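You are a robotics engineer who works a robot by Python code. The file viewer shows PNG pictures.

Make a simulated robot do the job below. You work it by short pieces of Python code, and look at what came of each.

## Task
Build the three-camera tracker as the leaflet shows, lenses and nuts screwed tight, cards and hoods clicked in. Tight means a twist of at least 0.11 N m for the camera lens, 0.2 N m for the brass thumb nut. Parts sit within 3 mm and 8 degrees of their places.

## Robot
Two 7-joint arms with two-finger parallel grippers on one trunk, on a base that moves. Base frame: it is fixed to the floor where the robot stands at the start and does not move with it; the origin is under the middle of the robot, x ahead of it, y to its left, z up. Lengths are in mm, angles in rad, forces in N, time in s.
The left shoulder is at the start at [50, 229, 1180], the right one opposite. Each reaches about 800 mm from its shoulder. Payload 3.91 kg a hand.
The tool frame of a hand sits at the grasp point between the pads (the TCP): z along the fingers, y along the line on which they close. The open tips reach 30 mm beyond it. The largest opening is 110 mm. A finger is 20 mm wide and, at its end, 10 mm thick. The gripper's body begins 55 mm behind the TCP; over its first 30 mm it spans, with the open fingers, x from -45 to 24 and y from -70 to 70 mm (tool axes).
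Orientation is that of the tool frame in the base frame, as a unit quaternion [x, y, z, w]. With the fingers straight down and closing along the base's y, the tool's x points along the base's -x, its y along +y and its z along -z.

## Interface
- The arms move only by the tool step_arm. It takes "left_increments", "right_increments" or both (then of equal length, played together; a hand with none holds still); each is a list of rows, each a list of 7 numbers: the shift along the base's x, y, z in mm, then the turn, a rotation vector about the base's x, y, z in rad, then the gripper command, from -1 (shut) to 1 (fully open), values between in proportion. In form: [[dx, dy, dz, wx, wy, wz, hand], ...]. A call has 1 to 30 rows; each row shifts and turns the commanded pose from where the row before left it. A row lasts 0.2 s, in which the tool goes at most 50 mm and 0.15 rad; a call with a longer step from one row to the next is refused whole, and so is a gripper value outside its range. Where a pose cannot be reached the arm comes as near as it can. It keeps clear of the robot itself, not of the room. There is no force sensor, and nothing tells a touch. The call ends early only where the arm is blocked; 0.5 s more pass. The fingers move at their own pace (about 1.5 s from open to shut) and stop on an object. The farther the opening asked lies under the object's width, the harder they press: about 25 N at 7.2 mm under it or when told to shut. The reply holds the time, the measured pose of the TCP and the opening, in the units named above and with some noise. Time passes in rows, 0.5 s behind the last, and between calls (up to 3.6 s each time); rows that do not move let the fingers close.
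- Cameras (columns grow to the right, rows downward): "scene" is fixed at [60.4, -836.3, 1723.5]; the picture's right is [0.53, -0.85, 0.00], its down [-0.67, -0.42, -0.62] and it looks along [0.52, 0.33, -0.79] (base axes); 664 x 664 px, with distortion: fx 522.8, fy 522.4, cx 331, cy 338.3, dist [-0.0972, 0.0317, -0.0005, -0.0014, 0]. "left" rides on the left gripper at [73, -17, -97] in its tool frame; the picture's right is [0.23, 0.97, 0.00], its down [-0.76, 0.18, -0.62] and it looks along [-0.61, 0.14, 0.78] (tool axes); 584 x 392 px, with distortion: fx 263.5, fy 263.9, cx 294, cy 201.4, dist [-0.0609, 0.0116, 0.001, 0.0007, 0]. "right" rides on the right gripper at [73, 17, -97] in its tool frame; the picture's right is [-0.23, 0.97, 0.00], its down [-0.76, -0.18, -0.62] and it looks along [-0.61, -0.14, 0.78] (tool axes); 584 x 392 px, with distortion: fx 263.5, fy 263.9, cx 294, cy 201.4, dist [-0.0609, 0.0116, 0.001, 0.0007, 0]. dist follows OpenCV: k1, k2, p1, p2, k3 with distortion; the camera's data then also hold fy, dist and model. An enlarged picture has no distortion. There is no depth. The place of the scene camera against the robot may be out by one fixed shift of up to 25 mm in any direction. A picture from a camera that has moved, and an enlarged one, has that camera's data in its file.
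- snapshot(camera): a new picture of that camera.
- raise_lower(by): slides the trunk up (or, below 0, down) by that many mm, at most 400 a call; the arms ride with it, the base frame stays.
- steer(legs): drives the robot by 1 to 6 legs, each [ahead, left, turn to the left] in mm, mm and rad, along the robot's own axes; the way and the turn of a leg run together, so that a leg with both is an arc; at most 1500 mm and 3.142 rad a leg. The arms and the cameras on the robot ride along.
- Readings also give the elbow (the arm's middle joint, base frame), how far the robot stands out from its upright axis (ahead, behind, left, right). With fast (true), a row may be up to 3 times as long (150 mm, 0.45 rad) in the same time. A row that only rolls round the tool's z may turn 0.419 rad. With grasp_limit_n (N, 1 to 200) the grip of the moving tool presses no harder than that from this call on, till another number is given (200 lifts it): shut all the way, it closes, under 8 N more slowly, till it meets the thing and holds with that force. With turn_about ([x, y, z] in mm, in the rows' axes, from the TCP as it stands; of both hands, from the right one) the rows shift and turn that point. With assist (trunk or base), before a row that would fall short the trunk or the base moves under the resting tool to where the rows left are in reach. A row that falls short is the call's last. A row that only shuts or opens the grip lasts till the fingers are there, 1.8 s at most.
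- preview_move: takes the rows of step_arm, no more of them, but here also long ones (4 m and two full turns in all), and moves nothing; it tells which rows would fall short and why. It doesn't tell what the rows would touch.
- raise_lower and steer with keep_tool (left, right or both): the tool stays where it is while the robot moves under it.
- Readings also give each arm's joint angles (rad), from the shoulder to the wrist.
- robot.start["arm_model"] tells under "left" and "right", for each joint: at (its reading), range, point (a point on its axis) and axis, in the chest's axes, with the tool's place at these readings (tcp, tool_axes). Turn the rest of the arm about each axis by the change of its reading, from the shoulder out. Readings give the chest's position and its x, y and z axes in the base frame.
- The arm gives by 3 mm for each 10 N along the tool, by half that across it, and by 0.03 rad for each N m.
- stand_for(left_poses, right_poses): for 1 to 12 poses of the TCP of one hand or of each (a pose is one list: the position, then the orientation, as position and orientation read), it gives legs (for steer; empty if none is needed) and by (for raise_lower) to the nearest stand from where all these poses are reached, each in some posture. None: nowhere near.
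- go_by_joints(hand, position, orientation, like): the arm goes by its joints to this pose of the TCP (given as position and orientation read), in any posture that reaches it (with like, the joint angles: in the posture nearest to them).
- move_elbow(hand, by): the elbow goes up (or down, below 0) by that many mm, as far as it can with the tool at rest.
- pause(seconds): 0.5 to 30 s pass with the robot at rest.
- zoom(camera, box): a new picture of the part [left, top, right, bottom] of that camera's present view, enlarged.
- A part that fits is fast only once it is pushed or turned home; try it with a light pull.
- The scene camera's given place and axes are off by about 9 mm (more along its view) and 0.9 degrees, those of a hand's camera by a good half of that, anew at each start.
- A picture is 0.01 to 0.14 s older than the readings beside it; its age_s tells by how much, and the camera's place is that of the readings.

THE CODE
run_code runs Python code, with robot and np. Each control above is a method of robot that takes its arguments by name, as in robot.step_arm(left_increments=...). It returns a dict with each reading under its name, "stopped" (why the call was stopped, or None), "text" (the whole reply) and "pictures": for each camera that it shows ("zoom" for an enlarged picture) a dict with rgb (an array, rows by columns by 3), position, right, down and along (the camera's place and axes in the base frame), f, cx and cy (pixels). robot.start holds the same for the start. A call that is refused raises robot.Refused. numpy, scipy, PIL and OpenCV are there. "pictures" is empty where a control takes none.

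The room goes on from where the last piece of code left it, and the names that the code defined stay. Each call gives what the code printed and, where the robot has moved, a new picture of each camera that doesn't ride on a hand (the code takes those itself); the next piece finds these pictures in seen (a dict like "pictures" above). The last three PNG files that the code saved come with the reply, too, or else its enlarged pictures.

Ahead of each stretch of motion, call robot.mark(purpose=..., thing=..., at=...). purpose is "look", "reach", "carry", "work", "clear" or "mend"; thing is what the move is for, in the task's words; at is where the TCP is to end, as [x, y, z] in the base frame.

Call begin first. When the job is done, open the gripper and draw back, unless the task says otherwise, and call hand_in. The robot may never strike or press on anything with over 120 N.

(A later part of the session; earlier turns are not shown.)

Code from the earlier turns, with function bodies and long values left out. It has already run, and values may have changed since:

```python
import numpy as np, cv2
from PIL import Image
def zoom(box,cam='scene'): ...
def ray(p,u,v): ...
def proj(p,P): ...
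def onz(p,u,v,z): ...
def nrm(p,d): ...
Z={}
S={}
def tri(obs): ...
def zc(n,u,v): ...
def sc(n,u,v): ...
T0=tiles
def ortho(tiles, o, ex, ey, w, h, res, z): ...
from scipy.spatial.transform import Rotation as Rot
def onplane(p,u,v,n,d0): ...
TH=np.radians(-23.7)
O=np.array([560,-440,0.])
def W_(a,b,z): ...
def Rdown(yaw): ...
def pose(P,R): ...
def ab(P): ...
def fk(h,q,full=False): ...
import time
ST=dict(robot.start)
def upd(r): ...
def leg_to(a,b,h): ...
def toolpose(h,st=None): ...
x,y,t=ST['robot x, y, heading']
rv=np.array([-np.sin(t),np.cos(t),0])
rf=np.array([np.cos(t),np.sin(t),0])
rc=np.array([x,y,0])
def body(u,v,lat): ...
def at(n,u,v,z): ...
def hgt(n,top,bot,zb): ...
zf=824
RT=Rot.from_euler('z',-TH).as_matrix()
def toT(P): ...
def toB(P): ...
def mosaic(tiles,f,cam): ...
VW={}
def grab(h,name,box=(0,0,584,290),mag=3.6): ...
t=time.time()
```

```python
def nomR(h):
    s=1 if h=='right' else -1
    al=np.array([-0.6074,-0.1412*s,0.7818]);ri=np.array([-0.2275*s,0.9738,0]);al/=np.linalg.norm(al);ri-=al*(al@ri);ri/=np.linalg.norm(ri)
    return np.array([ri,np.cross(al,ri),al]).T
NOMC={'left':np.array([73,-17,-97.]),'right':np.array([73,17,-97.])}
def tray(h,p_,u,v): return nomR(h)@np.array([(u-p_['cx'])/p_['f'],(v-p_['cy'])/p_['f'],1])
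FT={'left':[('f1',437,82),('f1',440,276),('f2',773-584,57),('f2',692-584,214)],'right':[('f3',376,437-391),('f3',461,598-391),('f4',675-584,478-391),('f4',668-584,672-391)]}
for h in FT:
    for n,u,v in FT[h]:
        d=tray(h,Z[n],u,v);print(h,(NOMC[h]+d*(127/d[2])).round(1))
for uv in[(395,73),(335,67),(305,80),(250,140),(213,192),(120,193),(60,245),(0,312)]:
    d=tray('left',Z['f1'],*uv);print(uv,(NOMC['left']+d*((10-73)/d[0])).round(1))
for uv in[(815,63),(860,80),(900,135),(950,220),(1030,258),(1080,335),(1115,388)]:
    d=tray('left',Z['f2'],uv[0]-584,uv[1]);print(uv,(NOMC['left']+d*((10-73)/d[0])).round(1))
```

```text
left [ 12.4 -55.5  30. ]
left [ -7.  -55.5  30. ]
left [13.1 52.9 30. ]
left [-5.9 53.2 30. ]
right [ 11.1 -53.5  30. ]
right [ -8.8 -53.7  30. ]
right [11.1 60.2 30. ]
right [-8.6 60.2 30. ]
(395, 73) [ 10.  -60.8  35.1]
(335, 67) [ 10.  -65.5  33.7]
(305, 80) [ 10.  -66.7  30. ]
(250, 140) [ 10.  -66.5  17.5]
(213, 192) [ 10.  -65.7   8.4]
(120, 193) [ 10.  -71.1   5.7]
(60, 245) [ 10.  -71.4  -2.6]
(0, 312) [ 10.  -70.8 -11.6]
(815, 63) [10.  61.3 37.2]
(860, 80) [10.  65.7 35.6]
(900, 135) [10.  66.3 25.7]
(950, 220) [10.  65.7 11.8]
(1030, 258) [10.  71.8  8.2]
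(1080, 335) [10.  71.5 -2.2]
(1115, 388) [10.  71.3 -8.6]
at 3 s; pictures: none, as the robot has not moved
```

```python
src=r'''
import numpy as np, cv2
from scipy.spatial.transform import Rotation as Rot
from scipy.ndimage import map_coordinates, gaussian_filter1d
from PIL import Image
def rect(cx,cy,hx,hy,z):
    c=[(cx-hx,cy-hy,z),(cx+hx,cy-hy,z),(cx+hx,cy+hy,z),(cx-hx,cy+hy,z)]
    return [('L',c[i],c[(i+1)%4]) for i in range(4)]
def verts(cx,cy,hx,hy,z0,z1): return [('L',(cx+i*hx,cy+j*hy,z0),(cx+i*hx,cy+j*hy,z1)) for i in(-1,1) for j in(-1,1)]
def sil(cx,cy,r,z0,z1): return [('S',cx,cy,r,z0,z1,1),('S',cx,cy,r,z0,z1,-1)]
def B(cx,cy,hx,hy,z0,z1): return ('B',cx,cy,hx,hy,z0,z1)
def frame(cx,cy,ox,oy,ix,iy,z0,z1):
    return [B(cx+s*(ox+ix)/2,cy,(ox-ix)/2,oy,z0,z1) for s in(-1,1)]+[B(cx,cy+s*(oy+iy)/2,ox,(oy-iy)/2,z0,z1) for s in(-1,1)]
def m_housing(d):
    C=rect(0,0,d['W'],d['L'],d['H'])+rect(0,0,d['Wi'],d['Li'],d['H'])+rect(0,0,d['W'],d['L'],0)
    P=frame(0,0,d['W'],d['L'],d['Wi'],d['Li'],0,d['H'])
    for i in(-1,0,1):
        y=i*d['p'];C+=rect(0,y,d['po'],d['po'],d['zp'])+rect(0,y,d['pi'],d['pi'],d['zp'])
        P+=frame(0,y,d['po'],d['po'],d['pi'],d['pi'],0,d['zp'])
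        for s in(-1,1):
            C+=sil(0,y+s*d['dp'],d['rp'],8,20);P.append(('T',0,y+s*d['dp'],0,d['rp'],0,24))
    for s in(-1,1):
        y=s*d['p']/2;C+=sil(0,y,d['rb'],8,34)+sil(0,y,d['rs'],39,52)+[('C',0,y,d['zb'],d['rb']),('C',0,y,d['zs'],d['rs']-.4)]
        P+=[('T',0,y,0,d['rb'],0,d['zb']),('T',0,y,0,d['rs'],0,d['zs']-.4)]
        y=s*d['bs'];C+=rect(0,y,d['sl'],d['sw'],d['zk'])+rect(0,y,d['tl'],d['tw'],d['zk'])
        P+=frame(0,y,d['sl'],d['sw'],d['tl'],d['tw'],0,d['zk'])
    return C,P
def m_pad(d):
    s,h=d['s'],d['h']
    return [c+('out',) for c in rect(0,0,s-.3,s-.3,h-.3)+rect(0,0,s-.3,s-.3,.3)+verts(0,0,s-.3,s-.3,1,h-1)],[B(0,0,s-.3,s-.3,.3,h-.3)]
def m_board(d):
    C=[c+('out',) for c in rect(0,0,d['W'],d['L'],d['t'])+rect(0,0,d['W'],d['L'],0)]
    C+=[('C',0,0,d['h'],d['ro'],'out'),('C',0,0,d['h'],d['ri']),('C',0,0,d['t'],d['ro'])]+sil(0,0,d['ro'],d['t'],d['h'])
    C+=[('C',0,s*d['dp'],d['t'],d['rh']) for s in(-1,1)]
    for i in(-1,1):
        for j in(-1,1): C+=rect(i*d['kx'],j*d['ky'],d['kw'],d['kl'],d['t']+.3)
    return C,[B(0,0,d['W'],d['L'],0,d['t']),('T',0,0,d['ri'],d['ro'],0,d['h'])]
def m_tube(d):
    C=[('C',0,0,d['h'],d['ro'],'out'),('C',0,0,d['h'],d['ri']),('C',0,0,0,d['ro']),('C',0,0,0,d['ri'])]+sil(0,0,d['ro'],0,d['h'])
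    return C,[('T',0,0,d['ri'],d['ro'],0,d['h'])]
def m_nut(d):
    C=[('C',0,0,d['h'],d['ro']),('C',0,0,d['h'],d['ri']),('C',0,0,0,d['ro'])]+sil(0,0,d['ro'],0,d['h'])
    return C,[('T',0,0,d['ri'],d['ro'],0,d['h'])]
def m_lens(d):
    C=[('C',0,0,d['h'],d['ro'],'out'),('C',0,0,d['z1'],d['r1'],'out')]+sil(0,0,d['ro'],d['z2'],d['h'])+sil(0,0,d['r1'],d['z1'],d['z2']-1)+sil(0,0,d['r0'],0,d['z1'])+[('C',0,0,0,d['r0'],'out')]
    return C,[('T',0,0,0,d['ro'],d['z2'],d['h']),('T',0,0,0,d['r1'],d['z1'],d['z2']),('T',0,0,0,d['r0'],0,d['z1'])]
def m_cover(d):
    C=[c+('out',) for c in rect(0,0,d['W'],d['L'],d['t'])+rect(0,0,d['W'],d['L'],0)];P=[]
    for i in(-1,0,1):
        y=i*d['p'];C+=[('C',0,y,d['h'],d['ri']),('C',0,y,d['h'],d['ro']),('C',0,y,0,d['ri'])];P.append(('T',0,y,d['ri'],d['ro'],0,d['h']))
    C+=[('C',0,s*d['p']/2,d['t'],d['rh']) for s in(-1,1)]
    P+=[B(s*(d['W']+d['ri'])/2,0,(d['W']-d['ri'])/2,d['L'],0,d['t']) for s in(-1,1)]
    return C,P
def m_card(d):
    C=[c+('out',) for c in rect(0,0,d['gl'],d['gw'],d['h'])+rect(0,0,d['gl'],d['gw'],d['z1'])+verts(0,0,d['gl'],d['gw'],d['z1'],d['h'])+rect(0,0,d['bl'],d['bw'],d['z2'])+rect(0,0,d['bl'],d['bw'],d['z0'])+verts(0,0,d['bl'],d['bw'],d['z0'],d['z2'])]
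    return C,[B(0,0,d['gl'],d['gw'],d['z1'],d['h']),B(0,0,d['bl'],d['bw'],d['z0'],d['z2'])]
def m_holder(d):
    return [c+('out',) for c in rect(0,0,d['W'],d['L'],d['h'])+rect(0,0,d['W'],d['L'],0)+verts(0,0,d['W'],d['L'],0,d['h'])],[B(0,0,d['W'],d['L'],0,d['h'])]
MODEL=dict(housing=m_housing,pad=m_pad,board=m_board,ring=m_tube,hood=m_tube,nut=m_nut,lens=m_lens,cover=m_cover,card=m_card,holder=m_holder)
def cpts(c,t):
    if c[0]=='L': return np.array(c[1],float)+t[:,None]*(np.array(c[2],float)-np.array(c[1],float))
    if c[0]=='C': return np.stack([c[1]+c[4]*np.cos(t),c[2]+c[4]*np.sin(t),c[3]+0*t],1)
    if c[0]=='S': return np.stack([c[1]+c[3]*np.cos(t[:,1]),c[2]+c[3]*np.sin(t[:,1]),c[4]+(c[5]-c[4])*t[:,0]],1)
def hit(prims,Co,X,sh=0.12,beyond=False):
    # does the segment camera->X (or the ray beyond X) pass through a primitive?
    D=X-Co;Ln=np.linalg.norm(D,axis=1);D=D/Ln[:,None];D=np.where(np.abs(D)<1e-9,1e-9,D);out=np.zeros(len(X),bool)
    a0,a1=(Ln*0,Ln-0.05) if not beyond else (Ln*0,Ln+500)
    for q in prims:
        z0,z1=(q[5]+sh-Co[2])/D[:,2],(q[6]-sh-Co[2])/D[:,2];lo=np.maximum(np.minimum(z0,z1),a0);hi=np.minimum(np.maximum(z0,z1),a1)
        if q[0]=='B':
            for k in(0,1):
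                u0,u1=(q[1+k]-q[3+k]+sh-Co[k])/D[:,k],(q[1+k]+q[3+k]-sh-Co[k])/D[:,k];lo=np.maximum(lo,np.minimum(u0,u1));hi=np.minimum(hi,np.maximum(u0,u1))
            out|=hi>lo
        else:
            e=Co[:2]-np.array(q[1:3]);A=(D[:,:2]**2).sum(1);tm=-(D[:,:2]@e)/A
            rr=lambda t:np.linalg.norm(e+t[:,None]*D[:,:2],axis=1)
            rmin=rr(np.clip(tm,lo,np.maximum(hi,lo)));rmax=np.maximum(rr(lo),rr(hi))
            out|=(hi>lo)&(rmin<q[4]-sh)&(rmax>q[3]+sh)
    return out
def grip_prims(w,m=1.0):
    P=[B(0,0,24+m,72,-100,-50)]
    for s in(-1,1):
        P+=[B(0,s*(w/2+5.3),10+m,5.3+m,0,30+m),B(0,s*(w/2+8),11.5+m,8+m,-55,8+m),B(0,s*(w/2+9),15+m,10+m,-60,-42)]
    return P
class World:
    def __init__(s,VW):
        s.VW=VW;s.x={};s.pr={};s.parts={};s.dims={};s.blocks={};s.ptobs=[]
        s.add('zt',[820.],[20])
        s.add('cam:scene',np.zeros(6),[25]*3+[.02]*3)
        for h in('left','right'): s.add('cam:'+h,np.zeros(6),[5]*3+[.012]*3)
    def add(s,k,v,sig): s.x[k]=np.array(v,float);s.pr[k]=(np.array(v,float),np.array(sig,float)*np.ones(len(v)))
    def setdims(s,t,sig=1.,**d): s.dims[t]=list(d);s.add('dim:'+t,list(d.values()),sig)
    def D(s,t): return dict(zip(s.dims[t],s.x['dim:'+t]))
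    def part(s,n,t,x,y,z=0,yaw=0,sig=None,frame='table'):
        s.parts[n]=dict(t=t,frame=frame,on=True)
        s.add('pose:'+n,[x,y,z,0,0,yaw],sig or [20,20,1e-3,1e-5,1e-5,(1e-5 if t in('ring','hood','nut','lens') else .2)])
    def cam(s,vn,x=None):
        x=x or s.x;v=s.VW[vn];m=x['cam:'+v['cam']];R=v['R']@Rot.from_rotvec(m[3:]).as_matrix();C=v['C']+v['R']@m[:3]
        if 'view:'+vn in x:
            e=x['view:'+vn];Rv=Rot.from_rotvec(e[3:]).as_matrix();c0=v['tP'];C=c0+Rv@(C-c0)+e[:3];R=Rv@R
        return C,R
    def tool(s,vn,x=None):
        x=x or s.x;v=s.VW[vn];R=v['R']@v['nR'].T;P=v['C']-R@v['nC']
        if 'view:'+vn in x:
            e=x['view:'+vn];Rv=Rot.from_rotvec(e[3:]).as_matrix();c0=v['tP'];P=c0+Rv@(P-c0)+e[:3];R=Rv@R
        return P,R
    def ppose(s,n,vn=None,x=None):
        x=x or s.x;e=x['pose:'+n];R=Rot.from_rotvec([e[3],e[4],0]).as_matrix()@Rot.from_rotvec([0,0,e[5]]).as_matrix();fr=s.parts[n]['frame']
        if fr=='table': return e[:3]+[0,0,x['zt'][0]],R
        if fr=='tool':
            P,Rt=s.tool(vn,x);Rt=Rt@np.diag([-1,1,-1.]);return P+Rt@e[:3],Rt@R
        P,Rp=s.ppose(fr,vn,x);return P+Rp@e[:3],Rp@R
    def proj(s,vn,X,x=None):
        C,R=s.cam(vn,x);v=s.VW[vn];Y=(X-C)@R;return np.stack([v['f']*Y[:,0]/Y[:,2]+v['cx'],v['f']*Y[:,1]/Y[:,2]+v['cy']],1)
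    def back(s,vn,u,v_,z):
        C,R=s.cam(vn);v=s.VW[vn];d=R@np.array([(u-v['cx'])/v['f'],(v_-v['cy'])/v['f'],1]);return C+d*(z-C[2])/d[2]
    def samples(s,vn,n,step=1.5,occ=None,hidden=False):
        v=s.VW[vn];t=s.parts[n]['t'];d=s.D(t);Cs,Ps=MODEL[t](d);P,R=s.ppose(n,vn);C,Rc=s.cam(vn);Cl=R.T@(C-P)
        ts=[];X=[];T=[];oo=[];ci=[]
        for i,c in enumerate(Cs):
            if c[0]=='L':
                Ln=np.linalg.norm(np.subtract(c[2],c[1]));m=int(np.clip(Ln/step,2,60));mg=min(.25,1.2/max(Ln,1e-3));tt=np.linspace(mg,1-mg,m);dt=1e-3
            elif c[0]=='C': tt=np.linspace(0,2*np.pi,int(np.clip(6.3*c[4]/step,16,70)),endpoint=False);dt=1e-3
            else:
                e=Cl[:2]-np.array(c[1:3]);rr=np.linalg.norm(e);ang=np.arctan2(e[1],e[0])+c[6]*np.arccos(min(c[3]/rr,1));m=int(max(2,(c[5]-c[4])/step))
                tt=np.stack([np.linspace(.12,.88,m),np.full(m,ang)],1);dt=np.array([1e-3,0])
            ts.append(tt);X.append(cpts(c,tt));T.append(cpts(c,tt+dt));oo+=[c[-1]=='out']*len(tt);ci+=[i]*len(tt)
        X=np.vstack(X);T=np.vstack(T);oo=np.array(oo);Xw=X@R.T+P
        uv=s.proj(vn,Xw);tg=s.proj(vn,T@R.T+P)-uv;tg/=np.linalg.norm(tg,axis=1)[:,None]+1e-12;nr=tg[:,::-1]*[1,-1]
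        dep=(Xw-C)@Rc[:,2];H,Wd=v['rgb'].shape[:2]
        ok=(dep>20)&(uv[:,0]>8)&(uv[:,0]<Wd-9)&(uv[:,1]>8)&(uv[:,1]<H-9)
        ok[ok]&=v['valid'][uv[ok,1].astype(int),uv[ok,0].astype(int)]
        if not hidden:
            ok&=~hit(Ps,Cl,X);ok&=~(oo&hit(Ps,Cl,X,beyond=True))
            for o in (occ if occ is not None else v['occ']):
                if o==n or not ok.any(): continue
                Po,Ro=s.ppose(o,vn);to=s.parts[o]['t']
                ok&=~hit(MODEL[to](s.D(to))[1],Ro.T@(C-Po),(Xw-Po)@Ro,sh=-.6 if not (o=='H' and s.parts[n]['frame']=='H') else 0.1)
            if v['cam']!='scene':
                Pt,Rt=s.tool(vn);ok&=~hit(grip_prims(v['w']),Rt.T@(C-Pt),(Xw-Pt)@Rt,sh=0)
        return dict(ts=ts,X=X,uv=uv,nr=nr,ok=ok,dep=dep,ci=np.array(ci))
    def measure(s,vn,n,rng=1.5,thr=1.2,**kw):
        v=s.VW[vn];S=s.samples(vn,n,**kw);ok=S['ok']
        if ok.sum()<8: s.blocks.pop((vn,n),None);return 0
        uv,nr=S['uv'][ok],S['nr'][ok];ppm=v['f']/np.median(S['dep'][ok]);r=int(max(2.5,rng*ppm))+3
        o=np.arange(-r,r+.1,.5);tg=nr[:,::-1]*[1,-1];pr=0
        for k in(-2,-1,0,1,2):
            pts=uv[:,None]+o[None,:,None]*nr[:,None]+k*tg[:,None]*max(.6,.12*ppm)
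            pr=pr+cv2.remap(v['rgb'],pts[...,0].astype(np.float32),pts[...,1].astype(np.float32),cv2.INTER_LINEAR).astype(np.float32)/5
        g=np.sqrt((gaussian_filter1d(pr,1.8,axis=1,order=1,mode='nearest')**2).mean(2))*2
        loc=np.zeros_like(g,bool);loc[:,1:-1]=(g[:,1:-1]>=g[:,:-2])&(g[:,1:-1]>g[:,2:]);loc[:,:5]=False;loc[:,-5:]=False
        sc=np.where(loc&(g>thr),g**.7*np.exp(-.5*(o/(.6*r))**2),0);j=sc.argmax(1);ii=np.arange(len(j));good=sc[ii,j]>0;j=np.clip(j,1,len(o)-2)
        a,b,c=g[ii,j-1],g[ii,j],g[ii,j+1];off=o[j]+.5*np.clip(.5*(a-c)/(a-2*b+c-1e-9),-1,1)
        idx=np.where(ok)[0][good]
        if len(idx)<8: s.blocks.pop((vn,n),None);return 0
        t=s.parts[n]['t'];d=s.D(t);J=[]
        for k in d:
            d2=dict(d);d2[k]+=.1;J.append((np.vstack([cpts(c_,tt) for c_,tt in zip(MODEL[t](d2)[0],S['ts'])])[idx]-S['X'][idx])/.1)
        sig=np.hypot(.7,.12*ppm)*np.sqrt(1+(3/b[good])**2)*max(1,np.sqrt(len(idx)/25))
        s.blocks[(vn,n)]=dict(X=S['X'][idx],J=np.stack(J,2),d0=s.x['dim:'+t].copy(),m=(uv+off[:,None]*nr)[good],nr=nr[good],sig=sig,ppm=ppm,cs=np.hypot(1.,.2*ppm),ci=S['ci'][idx],nvis=int(ok.sum()))
        return len(idx)
    def res(s,key,x=None):
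        x=x or s.x;vn,n=key;b=s.blocks[key];X=b['X']+b['J']@(x['dim:'+s.parts[n]['t']]-b['d0']);P,R=s.ppose(n,vn,x)
        return ((s.proj(vn,X@R.T+P,x)-b['m'])*b['nr']).sum(1)
    def deps(s,key):
        vn,n=key;k=['zt','cam:'+s.VW[vn]['cam'],'view:'+vn,'pose:'+n,'dim:'+s.parts[n]['t'],'pose:'+s.parts[n]['frame']];return [i for i in k if i in s.x]
    def solve(s,free=None,keys=None,it=3,cs=1.,extra=True):
        keys=[k for k in (keys if keys is not None else s.blocks) if k in s.blocks]
        free=[k for k in s.x if (free is None or (free(k) if callable(free) else k in free))];ix={};N=0
        for k in free: ix[k]=N;N+=len(s.x[k])
        terms=[(lambda x,k=k:s.res(k,x),s.deps(k),s.blocks[k]['sig'],s.blocks[k]['cs']*cs) for k in keys]+(s.ptobs if extra else [])
        terms=[t for t in terms if any(d in ix for d in t[1])]
        for _ in range(it):
            A=np.zeros((N,N));g=np.zeros(N)
            for k in free:
                m,sg=s.pr[k];i=np.arange(len(m))+ix[k];A[i,i]+=1/sg**2;g[i]+=(s.x[k]-m)/sg**2
            for fn,dp,sig,c in terms:
                r=fn(s.x);w=1/(sig*np.sqrt(1+(r/c)**2));cols=[];J=[]
                for k in dp:
                    if k not in ix: continue
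                    for j in range(len(s.x[k])):
                        if s.pr[k][1][j]<2e-3*(1 if (j<3 or k[:3]=='dim') else .01): continue
                        x2=dict(s.x);x2[k]=s.x[k].copy();x2[k][j]+=1e-4;J.append((fn(x2)-r)/1e-4*w);cols.append(ix[k]+j)
                if cols: J=np.array(J);A[np.ix_(cols,cols)]+=J@J.T;g[cols]+=J@(r*w)
            dx=-np.linalg.solve(A,g)
            for k in free: s.x[k]=s.x[k]+dx[ix[k]:ix[k]+len(s.x[k])]
        cv=np.sqrt(np.diag(np.linalg.inv(A)));s.sd={k:cv[ix[k]:ix[k]+len(s.x[k])] for k in free}
    def stat(s,keys=None):
        return {f'{k[0]}/{k[1]}':(len(s.blocks[k]['m']),round(float(np.median(np.abs(s.res(k)))/s.blocks[k]['ppm']),2)) for k in (keys or s.blocks) if k in s.blocks}
    def draw(s,vn,names,size=900,pad=25,hid=(),marks=(),box=None,gain=1.):
        v=s.VW[vn];Ss=[s.samples(vn,n,step=.9) for n in names]+[s.samples(vn,n,step=.9,hidden=True) for n in hid]
        if box is None:
            al=np.vstack([S['uv'][S['ok']] for S in Ss]);box=[*(al.min(0)-pad),*(al.max(0)+pad)]
        x0,y0,x1,y1=box;k=size/max(x1-x0,y1-y0)
        im=cv2.warpAffine(v['rgb'],np.float32([[k,0,-k*x0],[0,k,-k*y0]]),(int((x1-x0)*k),int((y1-y0)*k)),flags=cv2.INTER_CUBIC)
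        if gain!=1: im=(255*(im/255.)**(1/gain)).astype(np.uint8)
        for i,S in enumerate(Ss):
            for u in (S['uv'][S['ok']]-[x0,y0])*k: cv2.circle(im,(int(u[0]*16),int(u[1]*16)),18,[(255,255,0),(255,0,255),(0,255,255)][i%3] if i<len(names) else (0,255,0),-1,cv2.LINE_AA,4)
        for X in marks:
            u=(s.proj(vn,np.atleast_2d(X))[0]-[x0,y0])*k;cv2.drawMarker(im,(int(u[0]),int(u[1])),(255,0,0),cv2.MARKER_CROSS,12,1)
        return im
def sheet(ims,fn,cols=3):
    h=max(i.shape[0] for i in ims);w=max(i.shape[1] for i in ims);rows=(len(ims)+cols-1)//cols;o=np.zeros((rows*h,min(cols,len(ims))*w,3),np.uint8)
    for k,i in enumerate(ims): o[k//cols*h:k//cols*h+i.shape[0],k%cols*w:k%cols*w+i.shape[1]]=i
    Image.fromarray(o).save(fn)
'''
open('fit.py','w').write(src);exec(src)
Wd=World(VW)
Wd.setdims('housing',W=39,L=197,Wi=35.5,Li=193.5,H=38,p=124,po=18,pi=15,zp=7,dp=24.7,rp=2,rb=6.5,rs=2.7,zb=37,zs=55,bs=176,sl=26.5,sw=5.5,zk=13,tl=23,tw=2)
Wd.setdims('pad',s=14.3,h=11.5)
Wd.setdims('board',W=24.6,L=30.3,t=2,h=16.4,ro=14,ri=10,dp=24.7,rh=2.7,kx=17.5,ky=23.5,kw=3,kl=3.5)
Wd.setdims('ring',2,ro=21,ri=15,h=12);Wd.setdims('hood',2,ro=28,ri=25,h=24);Wd.setdims('nut',2,ro=12.5,ri=3,h=12)
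Wd.setdims('lens',3,h=42,ro=16,z2=24,r1=14.5,z1=10,r0=9.5)
Wd.setdims('cover',W=39,L=196,t=3,p=124,h=11,ri=21,ro=24,rh=3.7)
Wd.setdims('card',3,gl=19,gw=5,h=31,z1=18,bl=22.3,bw=1.5,z2=22,z0=10);Wd.setdims('holder',W=30,L=50,h=10)
Wd.part('H','housing',5.7,6.6)
def c_(n,u,v,z): return at(n,u,v,820+z)[:2]
def sq(n,cs,z):
    Q=np.array([c_(n,*c,z) for c in cs]);e=Q[1]-Q[0]+Q[2]-Q[3];return (*Q.mean(0),0,(np.arctan2(e[1],e[0])+np.pi/4)%(np.pi/2)-np.pi/4)
Wd.part('p1','pad',*sq('b',[(293,724),(407,762),(364,850),(247,811)],11.5))
Wd.part('p2','pad',*sq('d',[(267,494),(356,509),(349,574),(259,560)],11.5))
Wd.part('p3','pad',*sq('d',[(350,278),(432,302),(409,356),(327,333)],11.5))
Wd.part('b1','board',*sq('a',[(524,158),(659,97),(766,197),(631,260)],2))
Wd.part('b2','board',*sq('c',[(288,257),(437,193),(547,314),(398,381)],2))
Wd.part('b3','board',*sq('d',[(594,801),(706,730),(849,867),(737,941)],2))
for n,t,a_ in[('r1','ring',('a',232,287,12)),('r2','ring',('a',245,572,12)),('rw','ring',('d',510,477,12)),('h1','hood',('b',208,520,24)),('h2','hood',('b',699,472,24)),('h3','hood',('d',189,131,24)),
  ('n1','nut',('a',338,892,12)),('n2','nut',('e',78,542,12)),('l1','lens',('a',652,703,42)),('l2','lens',('b',652,178,42)),('l3','lens',('e',345,801,42))]:
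    Wd.part(n,t,*c_(*a_))
Wd.part('cv','cover',*sq('e',[(97,186),(203,87),(944,625),(849,763)],3))
Wd.part('ho','holder',134.2,166.5,0,0)
Wd.part('c1','card',134.2,194.2,0,-.035,sig=[20,20,1e-3,1e-5,1e-5,.1]);Wd.part('c2','card',134.2,138.7,0,-.035,sig=[20,20,1e-3,1e-5,1e-5,.1])
ALL=list(Wd.parts)
for v in VW.values():
    v['occ']=list(ALL)
    if v['cam']!='scene': v['nR']=nomR(v['cam']);v['nC']=NOMC[v['cam']]
for n in ALL: print(n,Wd.x['pose:'+n].round(2))
sheet([Wd.draw('s0',[n],400,pad=15,gain=1.4) for n in['p1','b2','b3','r1','h1','n1','l1','l3','c1']],'o.png')
```

```text
Traceback (most recent call last):
  File "code19", line 211, in <module>
    Wd.setdims('pad',s=14.3,h=11.5)
    ~~~~~~~~~~^^^^^^^^^^^^^^^^^^^^^
TypeError: World.setdims() got multiple values for argument 's'
at 3 s; pictures: none, as the robot has not moved
```

```python
src=src.replace("def setdims(s,t,sig=1.,**d): s.dims[t]=list(d);s.add('dim:'+t,list(d.values()),sig)","def setdims(s,t,sig=1.,/,**d): s.dims[t]=list(d);s.add('dim:'+t,list(d.values()),sig)")
exec(src);Wd=World(VW)
Wd.setdims('housing',W=39,L=197,Wi=35.5,Li=193.5,H=38,p=124,po=18,pi=15,zp=7,dp=24.7,rp=2,rb=6.5,rs=2.7,zb=37,zs=55,bs=176,sl=26.5,sw=5.5,zk=13,tl=23,tw=2)
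Wd.setdims('pad',s=14.3,h=11.5)
Wd.setdims('board',W=24.6,L=30.3,t=2,h=16.4,ro=14,ri=10,dp=24.7,rh=2.7,kx=17.5,ky=23.5,kw=3,kl=3.5)
Wd.setdims('ring',2,ro=21,ri=15,h=12);Wd.setdims('hood',2,ro=28,ri=25,h=24);Wd.setdims('nut',2,ro=12.5,ri=3,h=12)
Wd.setdims('lens',3,h=42,ro=16,z2=24,r1=14.5,z1=10,r0=9.5)
Wd.setdims('cover',W=39,L=196,t=3,p=124,h=11,ri=21,ro=24,rh=3.7)
Wd.setdims('card',3,gl=19,gw=5,h=31,z1=18,bl=22.3,bw=1.5,z2=22,z0=10);Wd.setdims('holder',W=30,L=50,h=10)
Wd.part('H','housing',5.7,6.6)
def c_(n,u,v,z): return at(n,u,v,820+z)[:2]
def sq(n,cs,z):
    Q=np.array([c_(n,*c,z) for c in cs]);e=Q[1]-Q[0]+Q[2]-Q[3];return (*Q.mean(0),0,(np.arctan2(e[1],e[0])+np.pi/4)%(np.pi/2)-np.pi/4)
Wd.part('p1','pad',*sq('b',[(293,724),(407,762),(364,850),(247,811)],11.5))
Wd.part('p2','pad',*sq('d',[(267,494),(356,509),(349,574),(259,560)],11.5))
Wd.part('p3','pad',*sq('d',[(350,278),(432,302),(409,356),(327,333)],11.5))
Wd.part('b1','board',*sq('a',[(524,158),(659,97),(766,197),(631,260)],2))
Wd.part('b2','board',*sq('c',[(288,257),(437,193),(547,314),(398,381)],2))
Wd.part('b3','board',*sq('d',[(594,801),(706,730),(849,867),(737,941)],2))
for n,t,a_ in[('r1','ring',('a',232,287,12)),('r2','ring',('a',245,572,12)),('rw','ring',('d',510,477,12)),('h1','hood',('b',208,520,24)),('h2','hood',('b',699,472,24)),('h3','hood',('d',189,131,24)),
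  ('n1','nut',('a',338,892,12)),('n2','nut',('e',78,542,12)),('l1','lens',('a',652,703,42)),('l2','lens',('b',652,178,42)),('l3','lens',('e',345,801,42))]:
    Wd.part(n,t,*c_(*a_))
Wd.part('cv','cover',*sq('e',[(97,186),(203,87),(944,625),(849,763)],3))
Wd.part('ho','holder',134.2,166.5,0,0)
Wd.part('c1','card',134.2,194.2,0,-.035,sig=[20,20,1e-3,1e-5,1e-5,.1]);Wd.part('c2','card',134.2,138.7,0,-.035,sig=[20,20,1e-3,1e-5,1e-5,.1])
ALL=list(Wd.parts)
for v in VW.values():
    v['occ']=list(ALL)
    if v['cam']!='scene': v['nR']=nomR(v['cam']);v['nC']=NOMC[v['cam']]
for n in ALL: print(n,Wd.x['pose:'+n].round(2))
sheet([Wd.draw('s0',[n],400,pad=15,gain=1.4) for n in['p1','b2','b3','r1','h1','n1','l1','l3','c1']],'o.png')
```

```text
H [5.7 6.6 0.  0.  0.  0. ]
p1 [130.08 -67.48   0.     0.     0.     0.58]
p2 [ 329.12 -166.75    0.      0.      0.      0.76]
p3 [ 415.92 -111.02    0.      0.      0.      0.59]
b1 [1.7415e+02 5.2070e+02 0.0000e+00 0.0000e+00 0.0000e+00 7.0000e-02]
b2 [163.48 342.25   0.     0.     0.    -0.  ]
b3 [ 3.6048e+02 -3.2180e+02  0.0000e+00  0.0000e+00  0.0000e+00 -2.0000e-02]
r1 [ 42.5 532.3   0.    0.    0.    0. ]
r2 [ -8.7 417.5   0.    0.    0.    0. ]
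rw [ 401.5 -187.4    0.     0.     0.     0. ]
h1 [147.8   5.9   0.    0.    0.    0. ]
h2 [255.7 -49.2   0.    0.    0.    0. ]
h3 [412.  -14.5   0.    0.    0.    0. ]
n1 [-42.8 291.2   0.    0.    0.    0. ]
n2 [ -28.9 -270.5    0.     0.     0.     0. ]
l1 [ 48.2 277.8   0.    0.    0.    0. ]
l2 [296.1  21.8   0.    0.    0.    0. ]
l3 [ -16.4 -419.1    0.     0.     0.     0. ]
cv [ 1.6608e+02 -3.1352e+02  0.0000e+00  0.0000e+00  0.0000e+00  2.2000e-01]
ho [134.2 166.5   0.    0.    0.    0. ]
c1 [ 1.342e+02  1.942e+02  0.000e+00  0.000e+00  0.000e+00 -4.000e-02]
c2 [ 1.342e+02  1.387e+02  0.000e+00  0.000e+00  0.000e+00 -4.000e-02]
at 3 s; pictures: o.png
```

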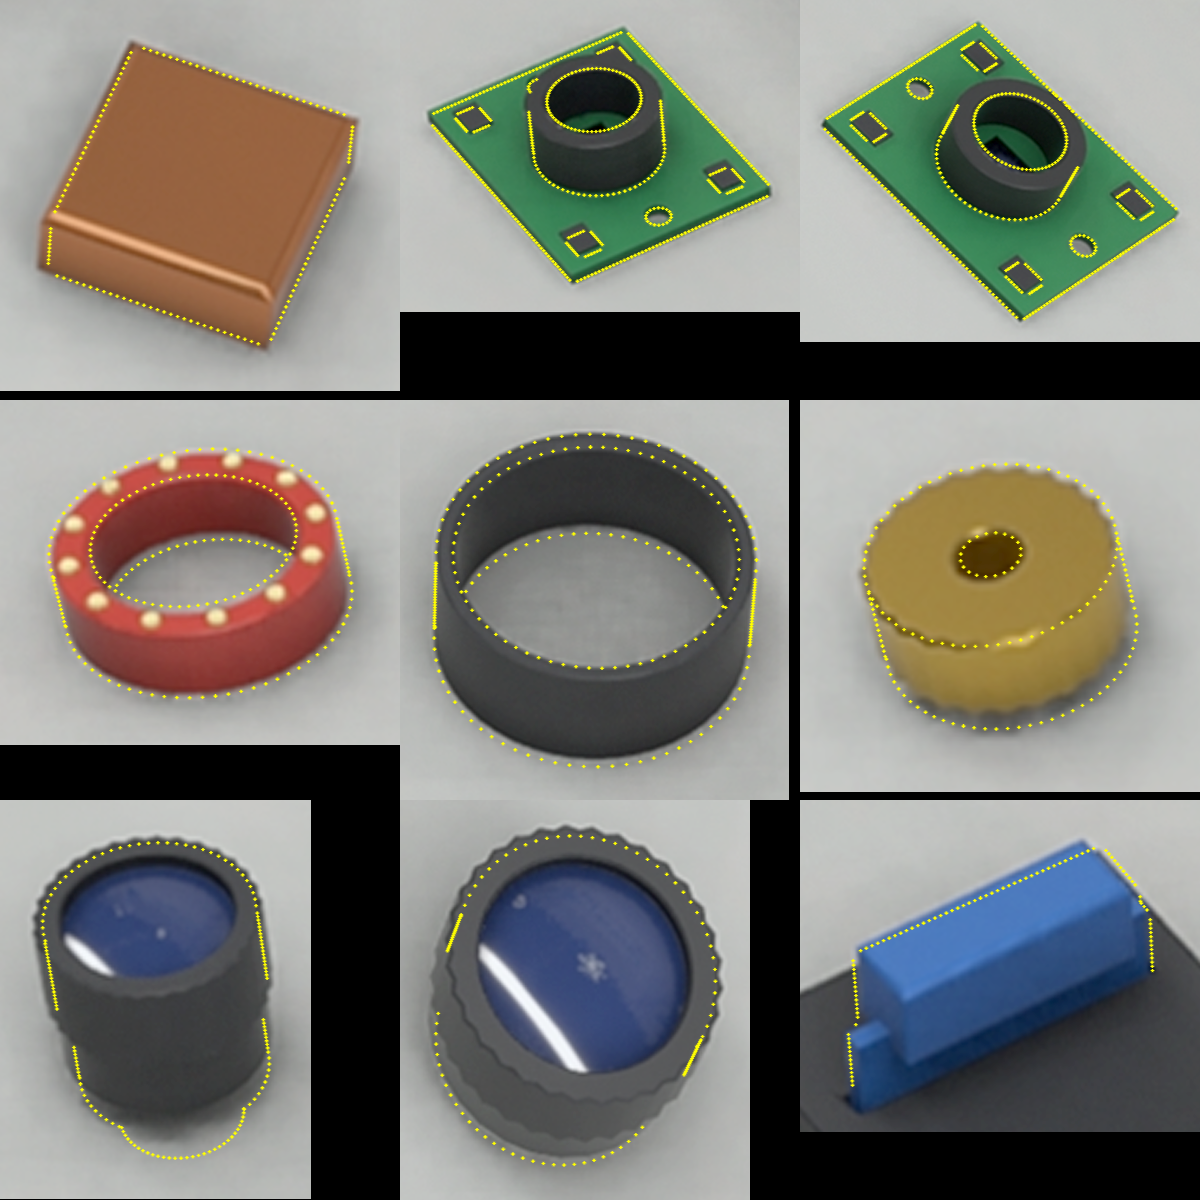

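```python
np.set_printoptions(suppress=True,linewidth=170,precision=3)
def setx(k,**kw):
    t=k;names=Wd.dims[t]
    for a_,b_ in kw.items(): Wd.x['dim:'+t][names.index(a_)]=b_;Wd.pr['dim:'+t][0][names.index(a_)]=b_
setx('nut',h=10);setx('hood',h=22);setx('ring',h=11,ro=20.5);setx('lens',h=38,ro=16.5,z2=20,z1=7,r1=15)
for n,a_ in[('l1',('a',652,703,38)),('l2',('b',652,178,38)),('l3',('e',345,801,38)),('n1',('a',338,892,10)),('n2',('e',78,542,10)),('h1',('b',208,520,22)),('h2',('b',699,472,22)),('h3',('d',189,131,22))]: Wd.x['pose:'+n][:2]=c_(*a_)
for n in('c1','c2'): Wd.x['pose:'+n][5]=0
t=time.time()
for rng in(2.5,2,1.3,1):
    for n in ALL: Wd.measure('s0',n,rng)
    Wd.solve(free=lambda k:k[:4] in('pose','dim:'),it=2,cs=rng)
print(time.time()-t,Wd.stat())
for t_ in Wd.dims: print(t_,{k_:round(float(v),2) for k_,v in Wd.D(t_).items()})
# fingertip corners as observations
Wd.add('tip',[9.8,0.0,0.],[.5,.3,1e-4])
def tipobs(h,n,u,v,sx,sy,w):
    p_=Z[n];m=np.array([(u-p_['cx'])/p_['f'],(v-p_['cy'])/p_['f']])
    def fn(x):
        e=x['cam:'+h];R=nomR(h)@Rot.from_rotvec(e[3:]).as_matrix();C=NOMC[h]+nomR(h)@e[:3]
        Y=(np.array([sx*x['tip'][0],sy*(w/2+x['tip'][1]),30+x['tip'][2]])-C)@R
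        return (Y[:2]/Y[2]-m)*150
    Wd.ptobs.append((fn,['cam:'+h,'tip'],.2,2.))
for h in FT:
    for (n,u,v),(sx,sy) in zip(FT[h],[(1,-1),(-1,-1),(1,1),(-1,1)]): tipobs(h,n,u,v,sx,sy,110)
Wd.solve(free=['cam:left','cam:right','tip'],keys=[])
print(Wd.x['cam:left'],Wd.x['cam:right'],Wd.x['tip'])
Image.fromarray(Wd.draw('l2',ALL,1500)).save('o1.png');Image.fromarray(Wd.draw('r2',ALL,1500)).save('o2.png')
```

```text
1.8796725273132324 {'s0/H': (1619, 0.11), 's0/p1': (86, 0.04), 's0/p2': (86, 0.04), 's0/p3': (114, 0.04), 's0/b1': (314, 0.1), 's0/b2': (320, 0.08), 's0/b3': (338, 0.12), 's0/r1': (174, 0.16), 's0/r2': (176, 0.14), 's0/rw': (164, 0.17), 's0/h1': (202, 0.1), 's0/h2': (201, 0.1), 's0/h3': (200, 0.13), 's0/n1': (109, 0.16), 's0/n2': (110, 0.15), 's0/l1': (98, 0.2), 's0/l2': (97, 0.13), 's0/l3': (85, 0.13), 's0/cv': (801, 0.12), 's0/ho': (167, 0.04), 's0/c1': (57, 0.04), 's0/c2': (57, 0.04)}
housing {'W': 39.3, 'L': 197.83, 'Wi': 35.57, 'Li': 193.37, 'H': 38.72, 'p': 123.68, 'po': 18.13, 'pi': 15.31, 'zp': 6.81, 'dp': 24.78, 'rp': 2.43, 'rb': 6.58, 'rs': 2.44, 'zb': 37.1, 'zs': 55.11, 'bs': 176.03, 'sl': 26.47, 'sw': 5.48, 'zk': 12.26, 'tl': 22.98, 'tw': 1.73}
pad {'s': 14.96, 'h': 10.64}
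board {'W': 24.39, 'L': 30.45, 't': 3.15, 'h': 16.06, 'ro': 14.43, 'ri': 10.02, 'dp': 24.78, 'rh': 2.62, 'kx': 17.68, 'ky': 22.74, 'kw': 3.15, 'kl': 4.17}
ring {'ro': 20.72, 'ri': 15.3, 'h': 10.39}
hood {'ro': 27.76, 'ri': 25.51, 'h': 23.36}
nut {'ro': 12.47, 'ri': 3.56, 'h': 11.92}
lens {'h': 36.14, 'ro': 17.15, 'z2': 20.0, 'r1': 15.27, 'z1': 6.93, 'r0': 11.07}
cover {'W': 39.25, 'L': 196.17, 't': 3.44, 'p': 122.75, 'h': 12.76, 'ri': 21.05, 'ro': 23.89, 'rh': 3.58}
card {'gl': 18.12, 'gw': 5.71, 'h': 31.52, 'z1': 17.37, 'bl': 22.99, 'bw': 1.01, 'z2': 22.14, 'z0': 10.0}
holder {'W': 29.53, 'L': 49.6, 'h': 11.05}
[-0.202  3.264  0.269  0.002  0.002  0.008] [-3.125  0.601  5.751 -0.001  0.002  0.001] [9.635 0.059 0.   ]
at 3 s; pictures: o1.png, o2.png
```

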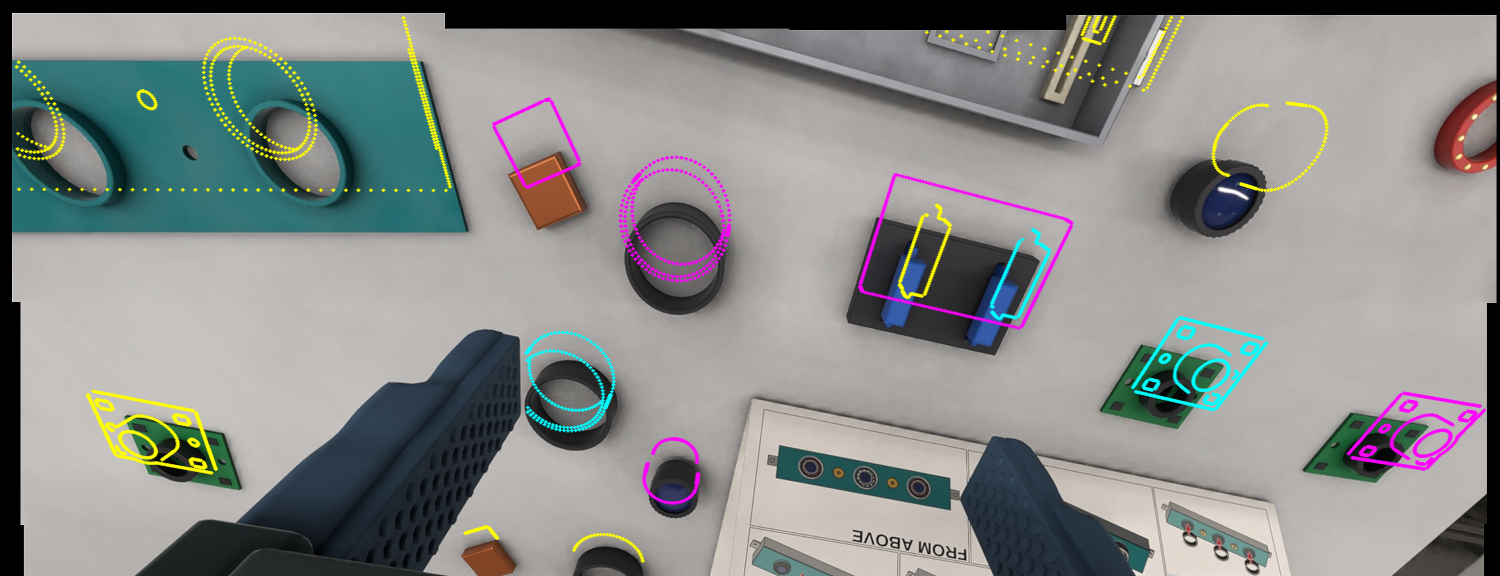

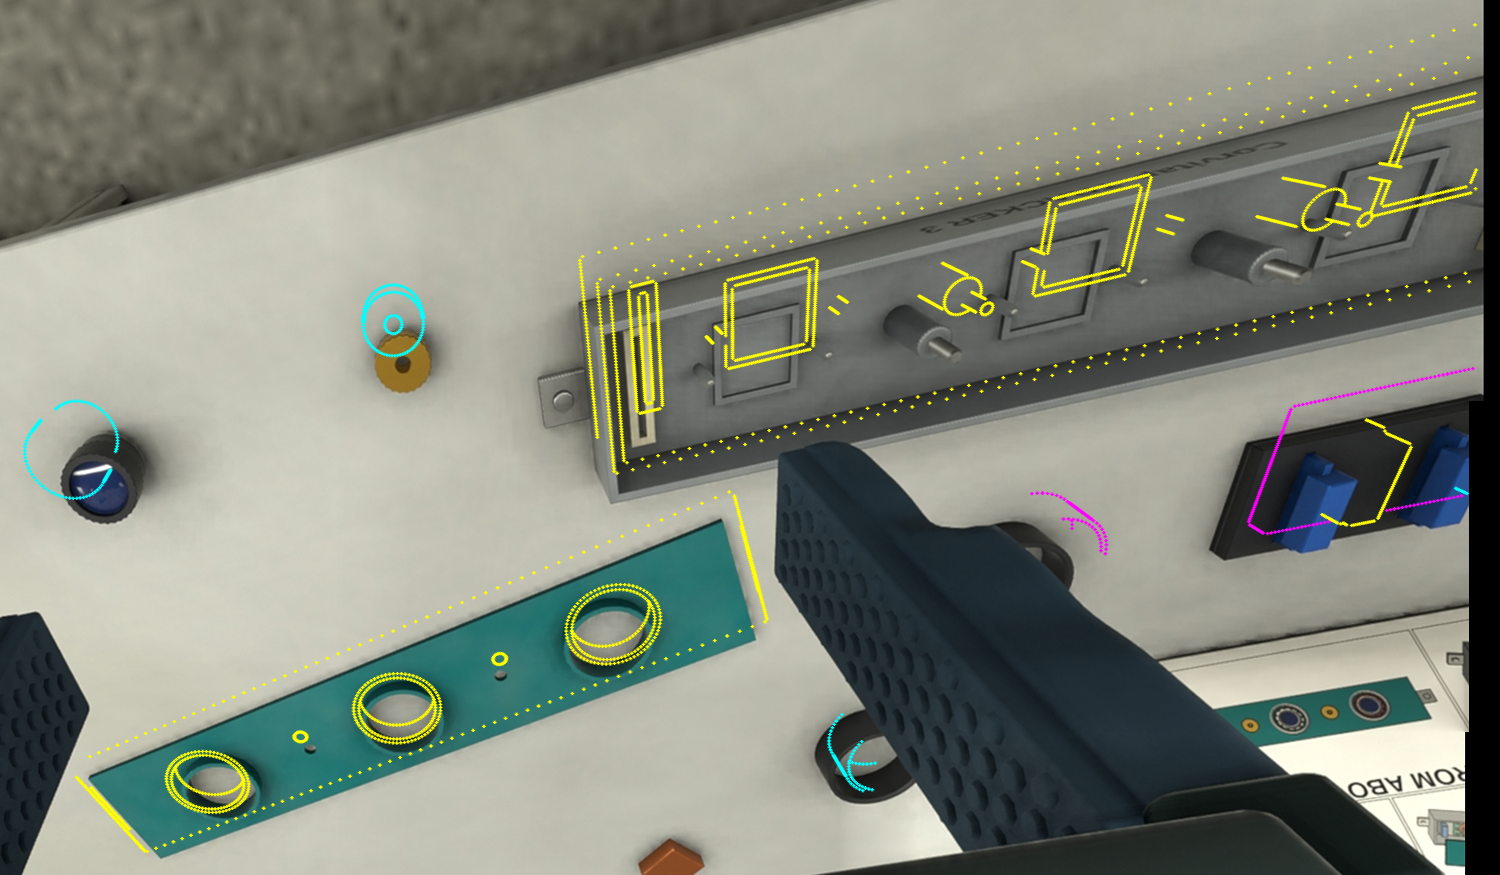

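```python
def drawbox(vn,names,size,pad=25):
    al=np.vstack([S_['uv'][S_['ok']] for S_ in [Wd.samples(vn,n,step=.9) for n in names]]);b=[*(al.min(0)-pad),*(al.max(0)+pad)]
    return b[0],b[1],size/max(b[2]-b[0],b[3]-b[1])
bx={vn:drawbox(vn,ALL,1500) for vn in('l2','r2')}
def addview(vn,sp=.7,sr=.002): Wd.add('view:'+vn,np.zeros(6),[sp]*3+[sr]*3)
addview('l2');addview('r2')
n0=len(Wd.ptobs)
def click(vn,n,loc,u,v):
    x0,y0,k_=bx[vn];m=np.array([u/k_+x0,v/k_+y0])
    def fn(x):
        P,R=Wd.ppose(n,vn,x);return Wd.proj(vn,(P+R@np.array(loc,float))[None],x)[0]-m
    Wd.ptobs.append((fn,['zt','cam:'+VW[vn]['cam'],'view:'+vn,'pose:'+n],2.,8.))
for a_ in[('l2','cv',(-39.2,196,3),423,62),('l2','cv',(39.2,196,3),466,231),('l2','cv',(0,61.5,3),191,153),('l2','H',(39.3,198,38.7),1107,146),('l2','b2',(24.4,30.4,3),1179,429),('l2','b2',(-24.4,-30.4,3),1143,346),
   ('l2','b1',(24.4,-30.4,3),1305,472),('l2','b3',(24.4,30.4,3),241,488),('l2','ho',(29.5,49.6,11),996,354),('l2','l2',(0,0,36),674,497),
   ('r2','n2',(0,0,12),403,365),('r2','H',(39.3,-198,38.7),611,502),('r2','H',(0,-62,55),953,353),('r2','H',(0,62,55),1304,272),('r2','cv',(-39.2,196,3),722,521),('r2','cv',(39.2,196,3),755,640),('r2','cv',(-39.2,-196,3),90,777),('r2','cv',(39.2,-196,3),161,857),('r2','l3',(0,0,36),100,489)]: click(*a_)
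for n in ALL: Wd.pr['pose:'+n][1][:2]=100
Wd.solve(it=6);del Wd.ptobs[n0:]
print(Wd.x['zt'],Wd.x['cam:scene'],Wd.x['cam:left'],Wd.x['cam:right'])
for rng in(2.5,1.5,1,.8):
    for vn in('s0','l2','r2'):
        for n in ALL: Wd.measure(vn,n,rng)
    Wd.solve(it=2,cs=rng)
def report(dims=True):
    for k_ in Wd.x:
        if k_[:3] in('zt','cam','tip'): print(k_,Wd.x[k_][:3],Wd.x[k_][3:]*1e3,'sd',Wd.sd[k_][:3] if k_ in Wd.sd else '')
    if dims:
        for t_ in Wd.dims: print(t_,{k_:round(float(v),2) for k_,v in Wd.D(t_).items()})
report();print(Wd.stat())
for n in ALL: print(n,Wd.x['pose:'+n][[0,1,5]],Wd.sd['pose:'+n][:2])
print(Wd.x['view:l2'],Wd.x['view:r2'])
Image.fromarray(Wd.draw('l2',ALL,1500)).save('o1.png');Image.fromarray(Wd.draw('r2',ALL,1500)).save('o2.png')
```

```text
[803.57] [ 8.463 -8.2   19.544 -0.006  0.008 -0.001] [-0.496  3.581  0.122  0.005  0.004  0.008] [-3.884  0.676  5.586 -0.001  0.006  0.002]
zt [802.336] [] sd [1.179]
cam:scene [ 9.677 -8.194 14.81 ] [-7.604  8.031 -0.111] sd [1.272 0.941 1.517]
cam:left [-0.302  3.608  0.02 ] [4.616 2.78  8.57 ] sd [0.363 0.355 0.801]
cam:right [-2.597  1.022  5.53 ] [ 1.231 -1.553 -0.444] sd [0.37  0.346 0.77 ]
tip [9.642 0.173 0.   ] [] sd [0.089 0.289 0.   ]
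housing {'W': 39.34, 'L': 197.98, 'Wi': 36.03, 'Li': 194.02, 'H': 38.96, 'p': 123.7, 'po': 18.17, 'pi': 15.42, 'zp': 6.99, 'dp': 24.77, 'rp': 2.46, 'rb': 6.59, 'rs': 2.76, 'zb': 37.6, 'zs': 55.44, 'bs': 176.14, 'sl': 26.72, 'sw': 5.49, 'zk': 12.2, 'tl': 23.11, 'tw': 1.72}
pad {'s': 15.06, 'h': 10.69}
board {'W': 24.62, 'L': 30.56, 't': 2.85, 'h': 15.98, 'ro': 14.45, 'ri': 10.03, 'dp': 24.89, 'rh': 2.62, 'kx': 17.77, 'ky': 22.75, 'kw': 3.13, 'kl': 4.2}
ring {'ro': 20.76, 'ri': 15.35, 'h': 10.4}
hood {'ro': 28.05, 'ri': 25.16, 'h': 22.83}
nut {'ro': 12.47, 'ri': 3.61, 'h': 12.03}
lens {'h': 32.45, 'ro': 17.37, 'z2': 20.0, 'r1': 16.05, 'z1': 6.45, 'r0': 13.05}
cover {'W': 39.57, 'L': 197.98, 't': 3.41, 'p': 123.73, 'h': 13.12, 'ri': 21.25, 'ro': 24.13, 'rh': 3.59}
card {'gl': 17.9, 'gw': 5.94, 'h': 32.93, 'z1': 20.23, 'bl': 22.76, 'bw': 1.47, 'z2': 23.12, 'z0': 10.0}
holder {'W': 29.63, 'L': 49.48, 'h': 11.21}
{'s0/H': (1622, 0.07), 's0/p1': (86, 0.05), 's0/p2': (86, 0.04), 's0/p3': (116, 0.04), 's0/b1': (315, 0.04), 's0/b2': (321, 0.05), 's0/b3': (338, 0.07), 's0/r1': (173, 0.1), 's0/r2': (176, 0.09), 's0/rw': (164, 0.11), 's0/h1': (196, 0.06), 's0/h2': (194, 0.07), 's0/h3': (191, 0.1), 's0/n1': (110, 0.16), 's0/n2': (112, 0.18), 's0/l1': (96, 0.08), 's0/l2': (100, 0.07), 's0/l3': (85, 0.08), 's0/cv': (800, 0.1), 's0/ho': (168, 0.04), 's0/c1': (57, 0.08), 's0/c2': (57, 0.06), 'l2/H': (280, 0.06), 'l2/p1': (89, 0.07), 'l2/b1': (314, 0.09), 'l2/b2': (328, 0.06), 'l2/b3': (305, 0.09), 'l2/r2': (80, 0.05), 'l2/h1': (212, 0.2), 'l2/h2': (190, 0.11), 'l2/h3': (19, 0.06), 'l2/l1': (99, 0.1), 'l2/l2': (99, 0.09), 'l2/cv': (507, 0.07), 'l2/ho': (212, 0.05), 'l2/c1': (80, 0.06), 'l2/c2': (89, 0.05), 'r2/H': (1312, 0.11), 'r2/h2': (67, 0.16), 'r2/n2': (108, 0.22), 'r2/l3': (94, 0.09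), 'r2/cv': (798, 0.11), 'r2/ho': (142, 0.08), 'r2/c1': (33, 0.12), 'r2/c2': (58, 0.11)}
H [27.924  7.215  0.   ] [0.69  0.572]
p1 [153.229 -67.067   0.558] [0.761 0.561]
p2 [ 354.48  -167.892    0.739] [1.032 0.749]
p3 [ 442.075 -112.161    0.544] [1.163 0.853]
b1 [197.264 517.765   0.053] [1.285 1.343]
b2 [186.762 341.248  -0.009] [1.061 1.028]
b3 [ 385.843 -324.1     -0.027] [1.138 0.874]
r1 [ 65.862 530.733   0.   ] [1.249 1.329]
r2 [ 14.369 417.566   0.   ] [1.079 1.121]
rw [ 428.501 -188.079    0.   ] [1.159 0.845]
h1 [171.99    7.255   0.   ] [0.792 0.603]
h2 [280.734 -48.758   0.   ] [0.908 0.66 ]
h3 [438.5   -14.623   0.   ] [1.15  0.864]
n1 [-20.51  290.897   0.   ] [0.921 0.945]
n2 [  -7.22  -270.771    0.   ] [0.726 0.613]
l1 [ 74.769 287.153   0.   ] [0.934 0.906]
l2 [327.047  27.997   0.   ] [0.991 0.743]
l3 [   8.132 -418.33     0.   ] [0.859 0.789]
cv [ 189.561 -315.477    0.217] [0.892 0.698]
ho [156.513 165.5     0.   ] [0.868 0.756]
c1 [156.595 193.386   0.001] [0.893 0.791]
c2 [156.615 137.928   0.001] [0.849 0.718]
[-0.713 -1.066 -0.398 -0.     0.    -0.   ] [ 0.673  1.06   0.425  0.    -0.     0.   ]
at 3 s; pictures: o1.png, o2.png
```

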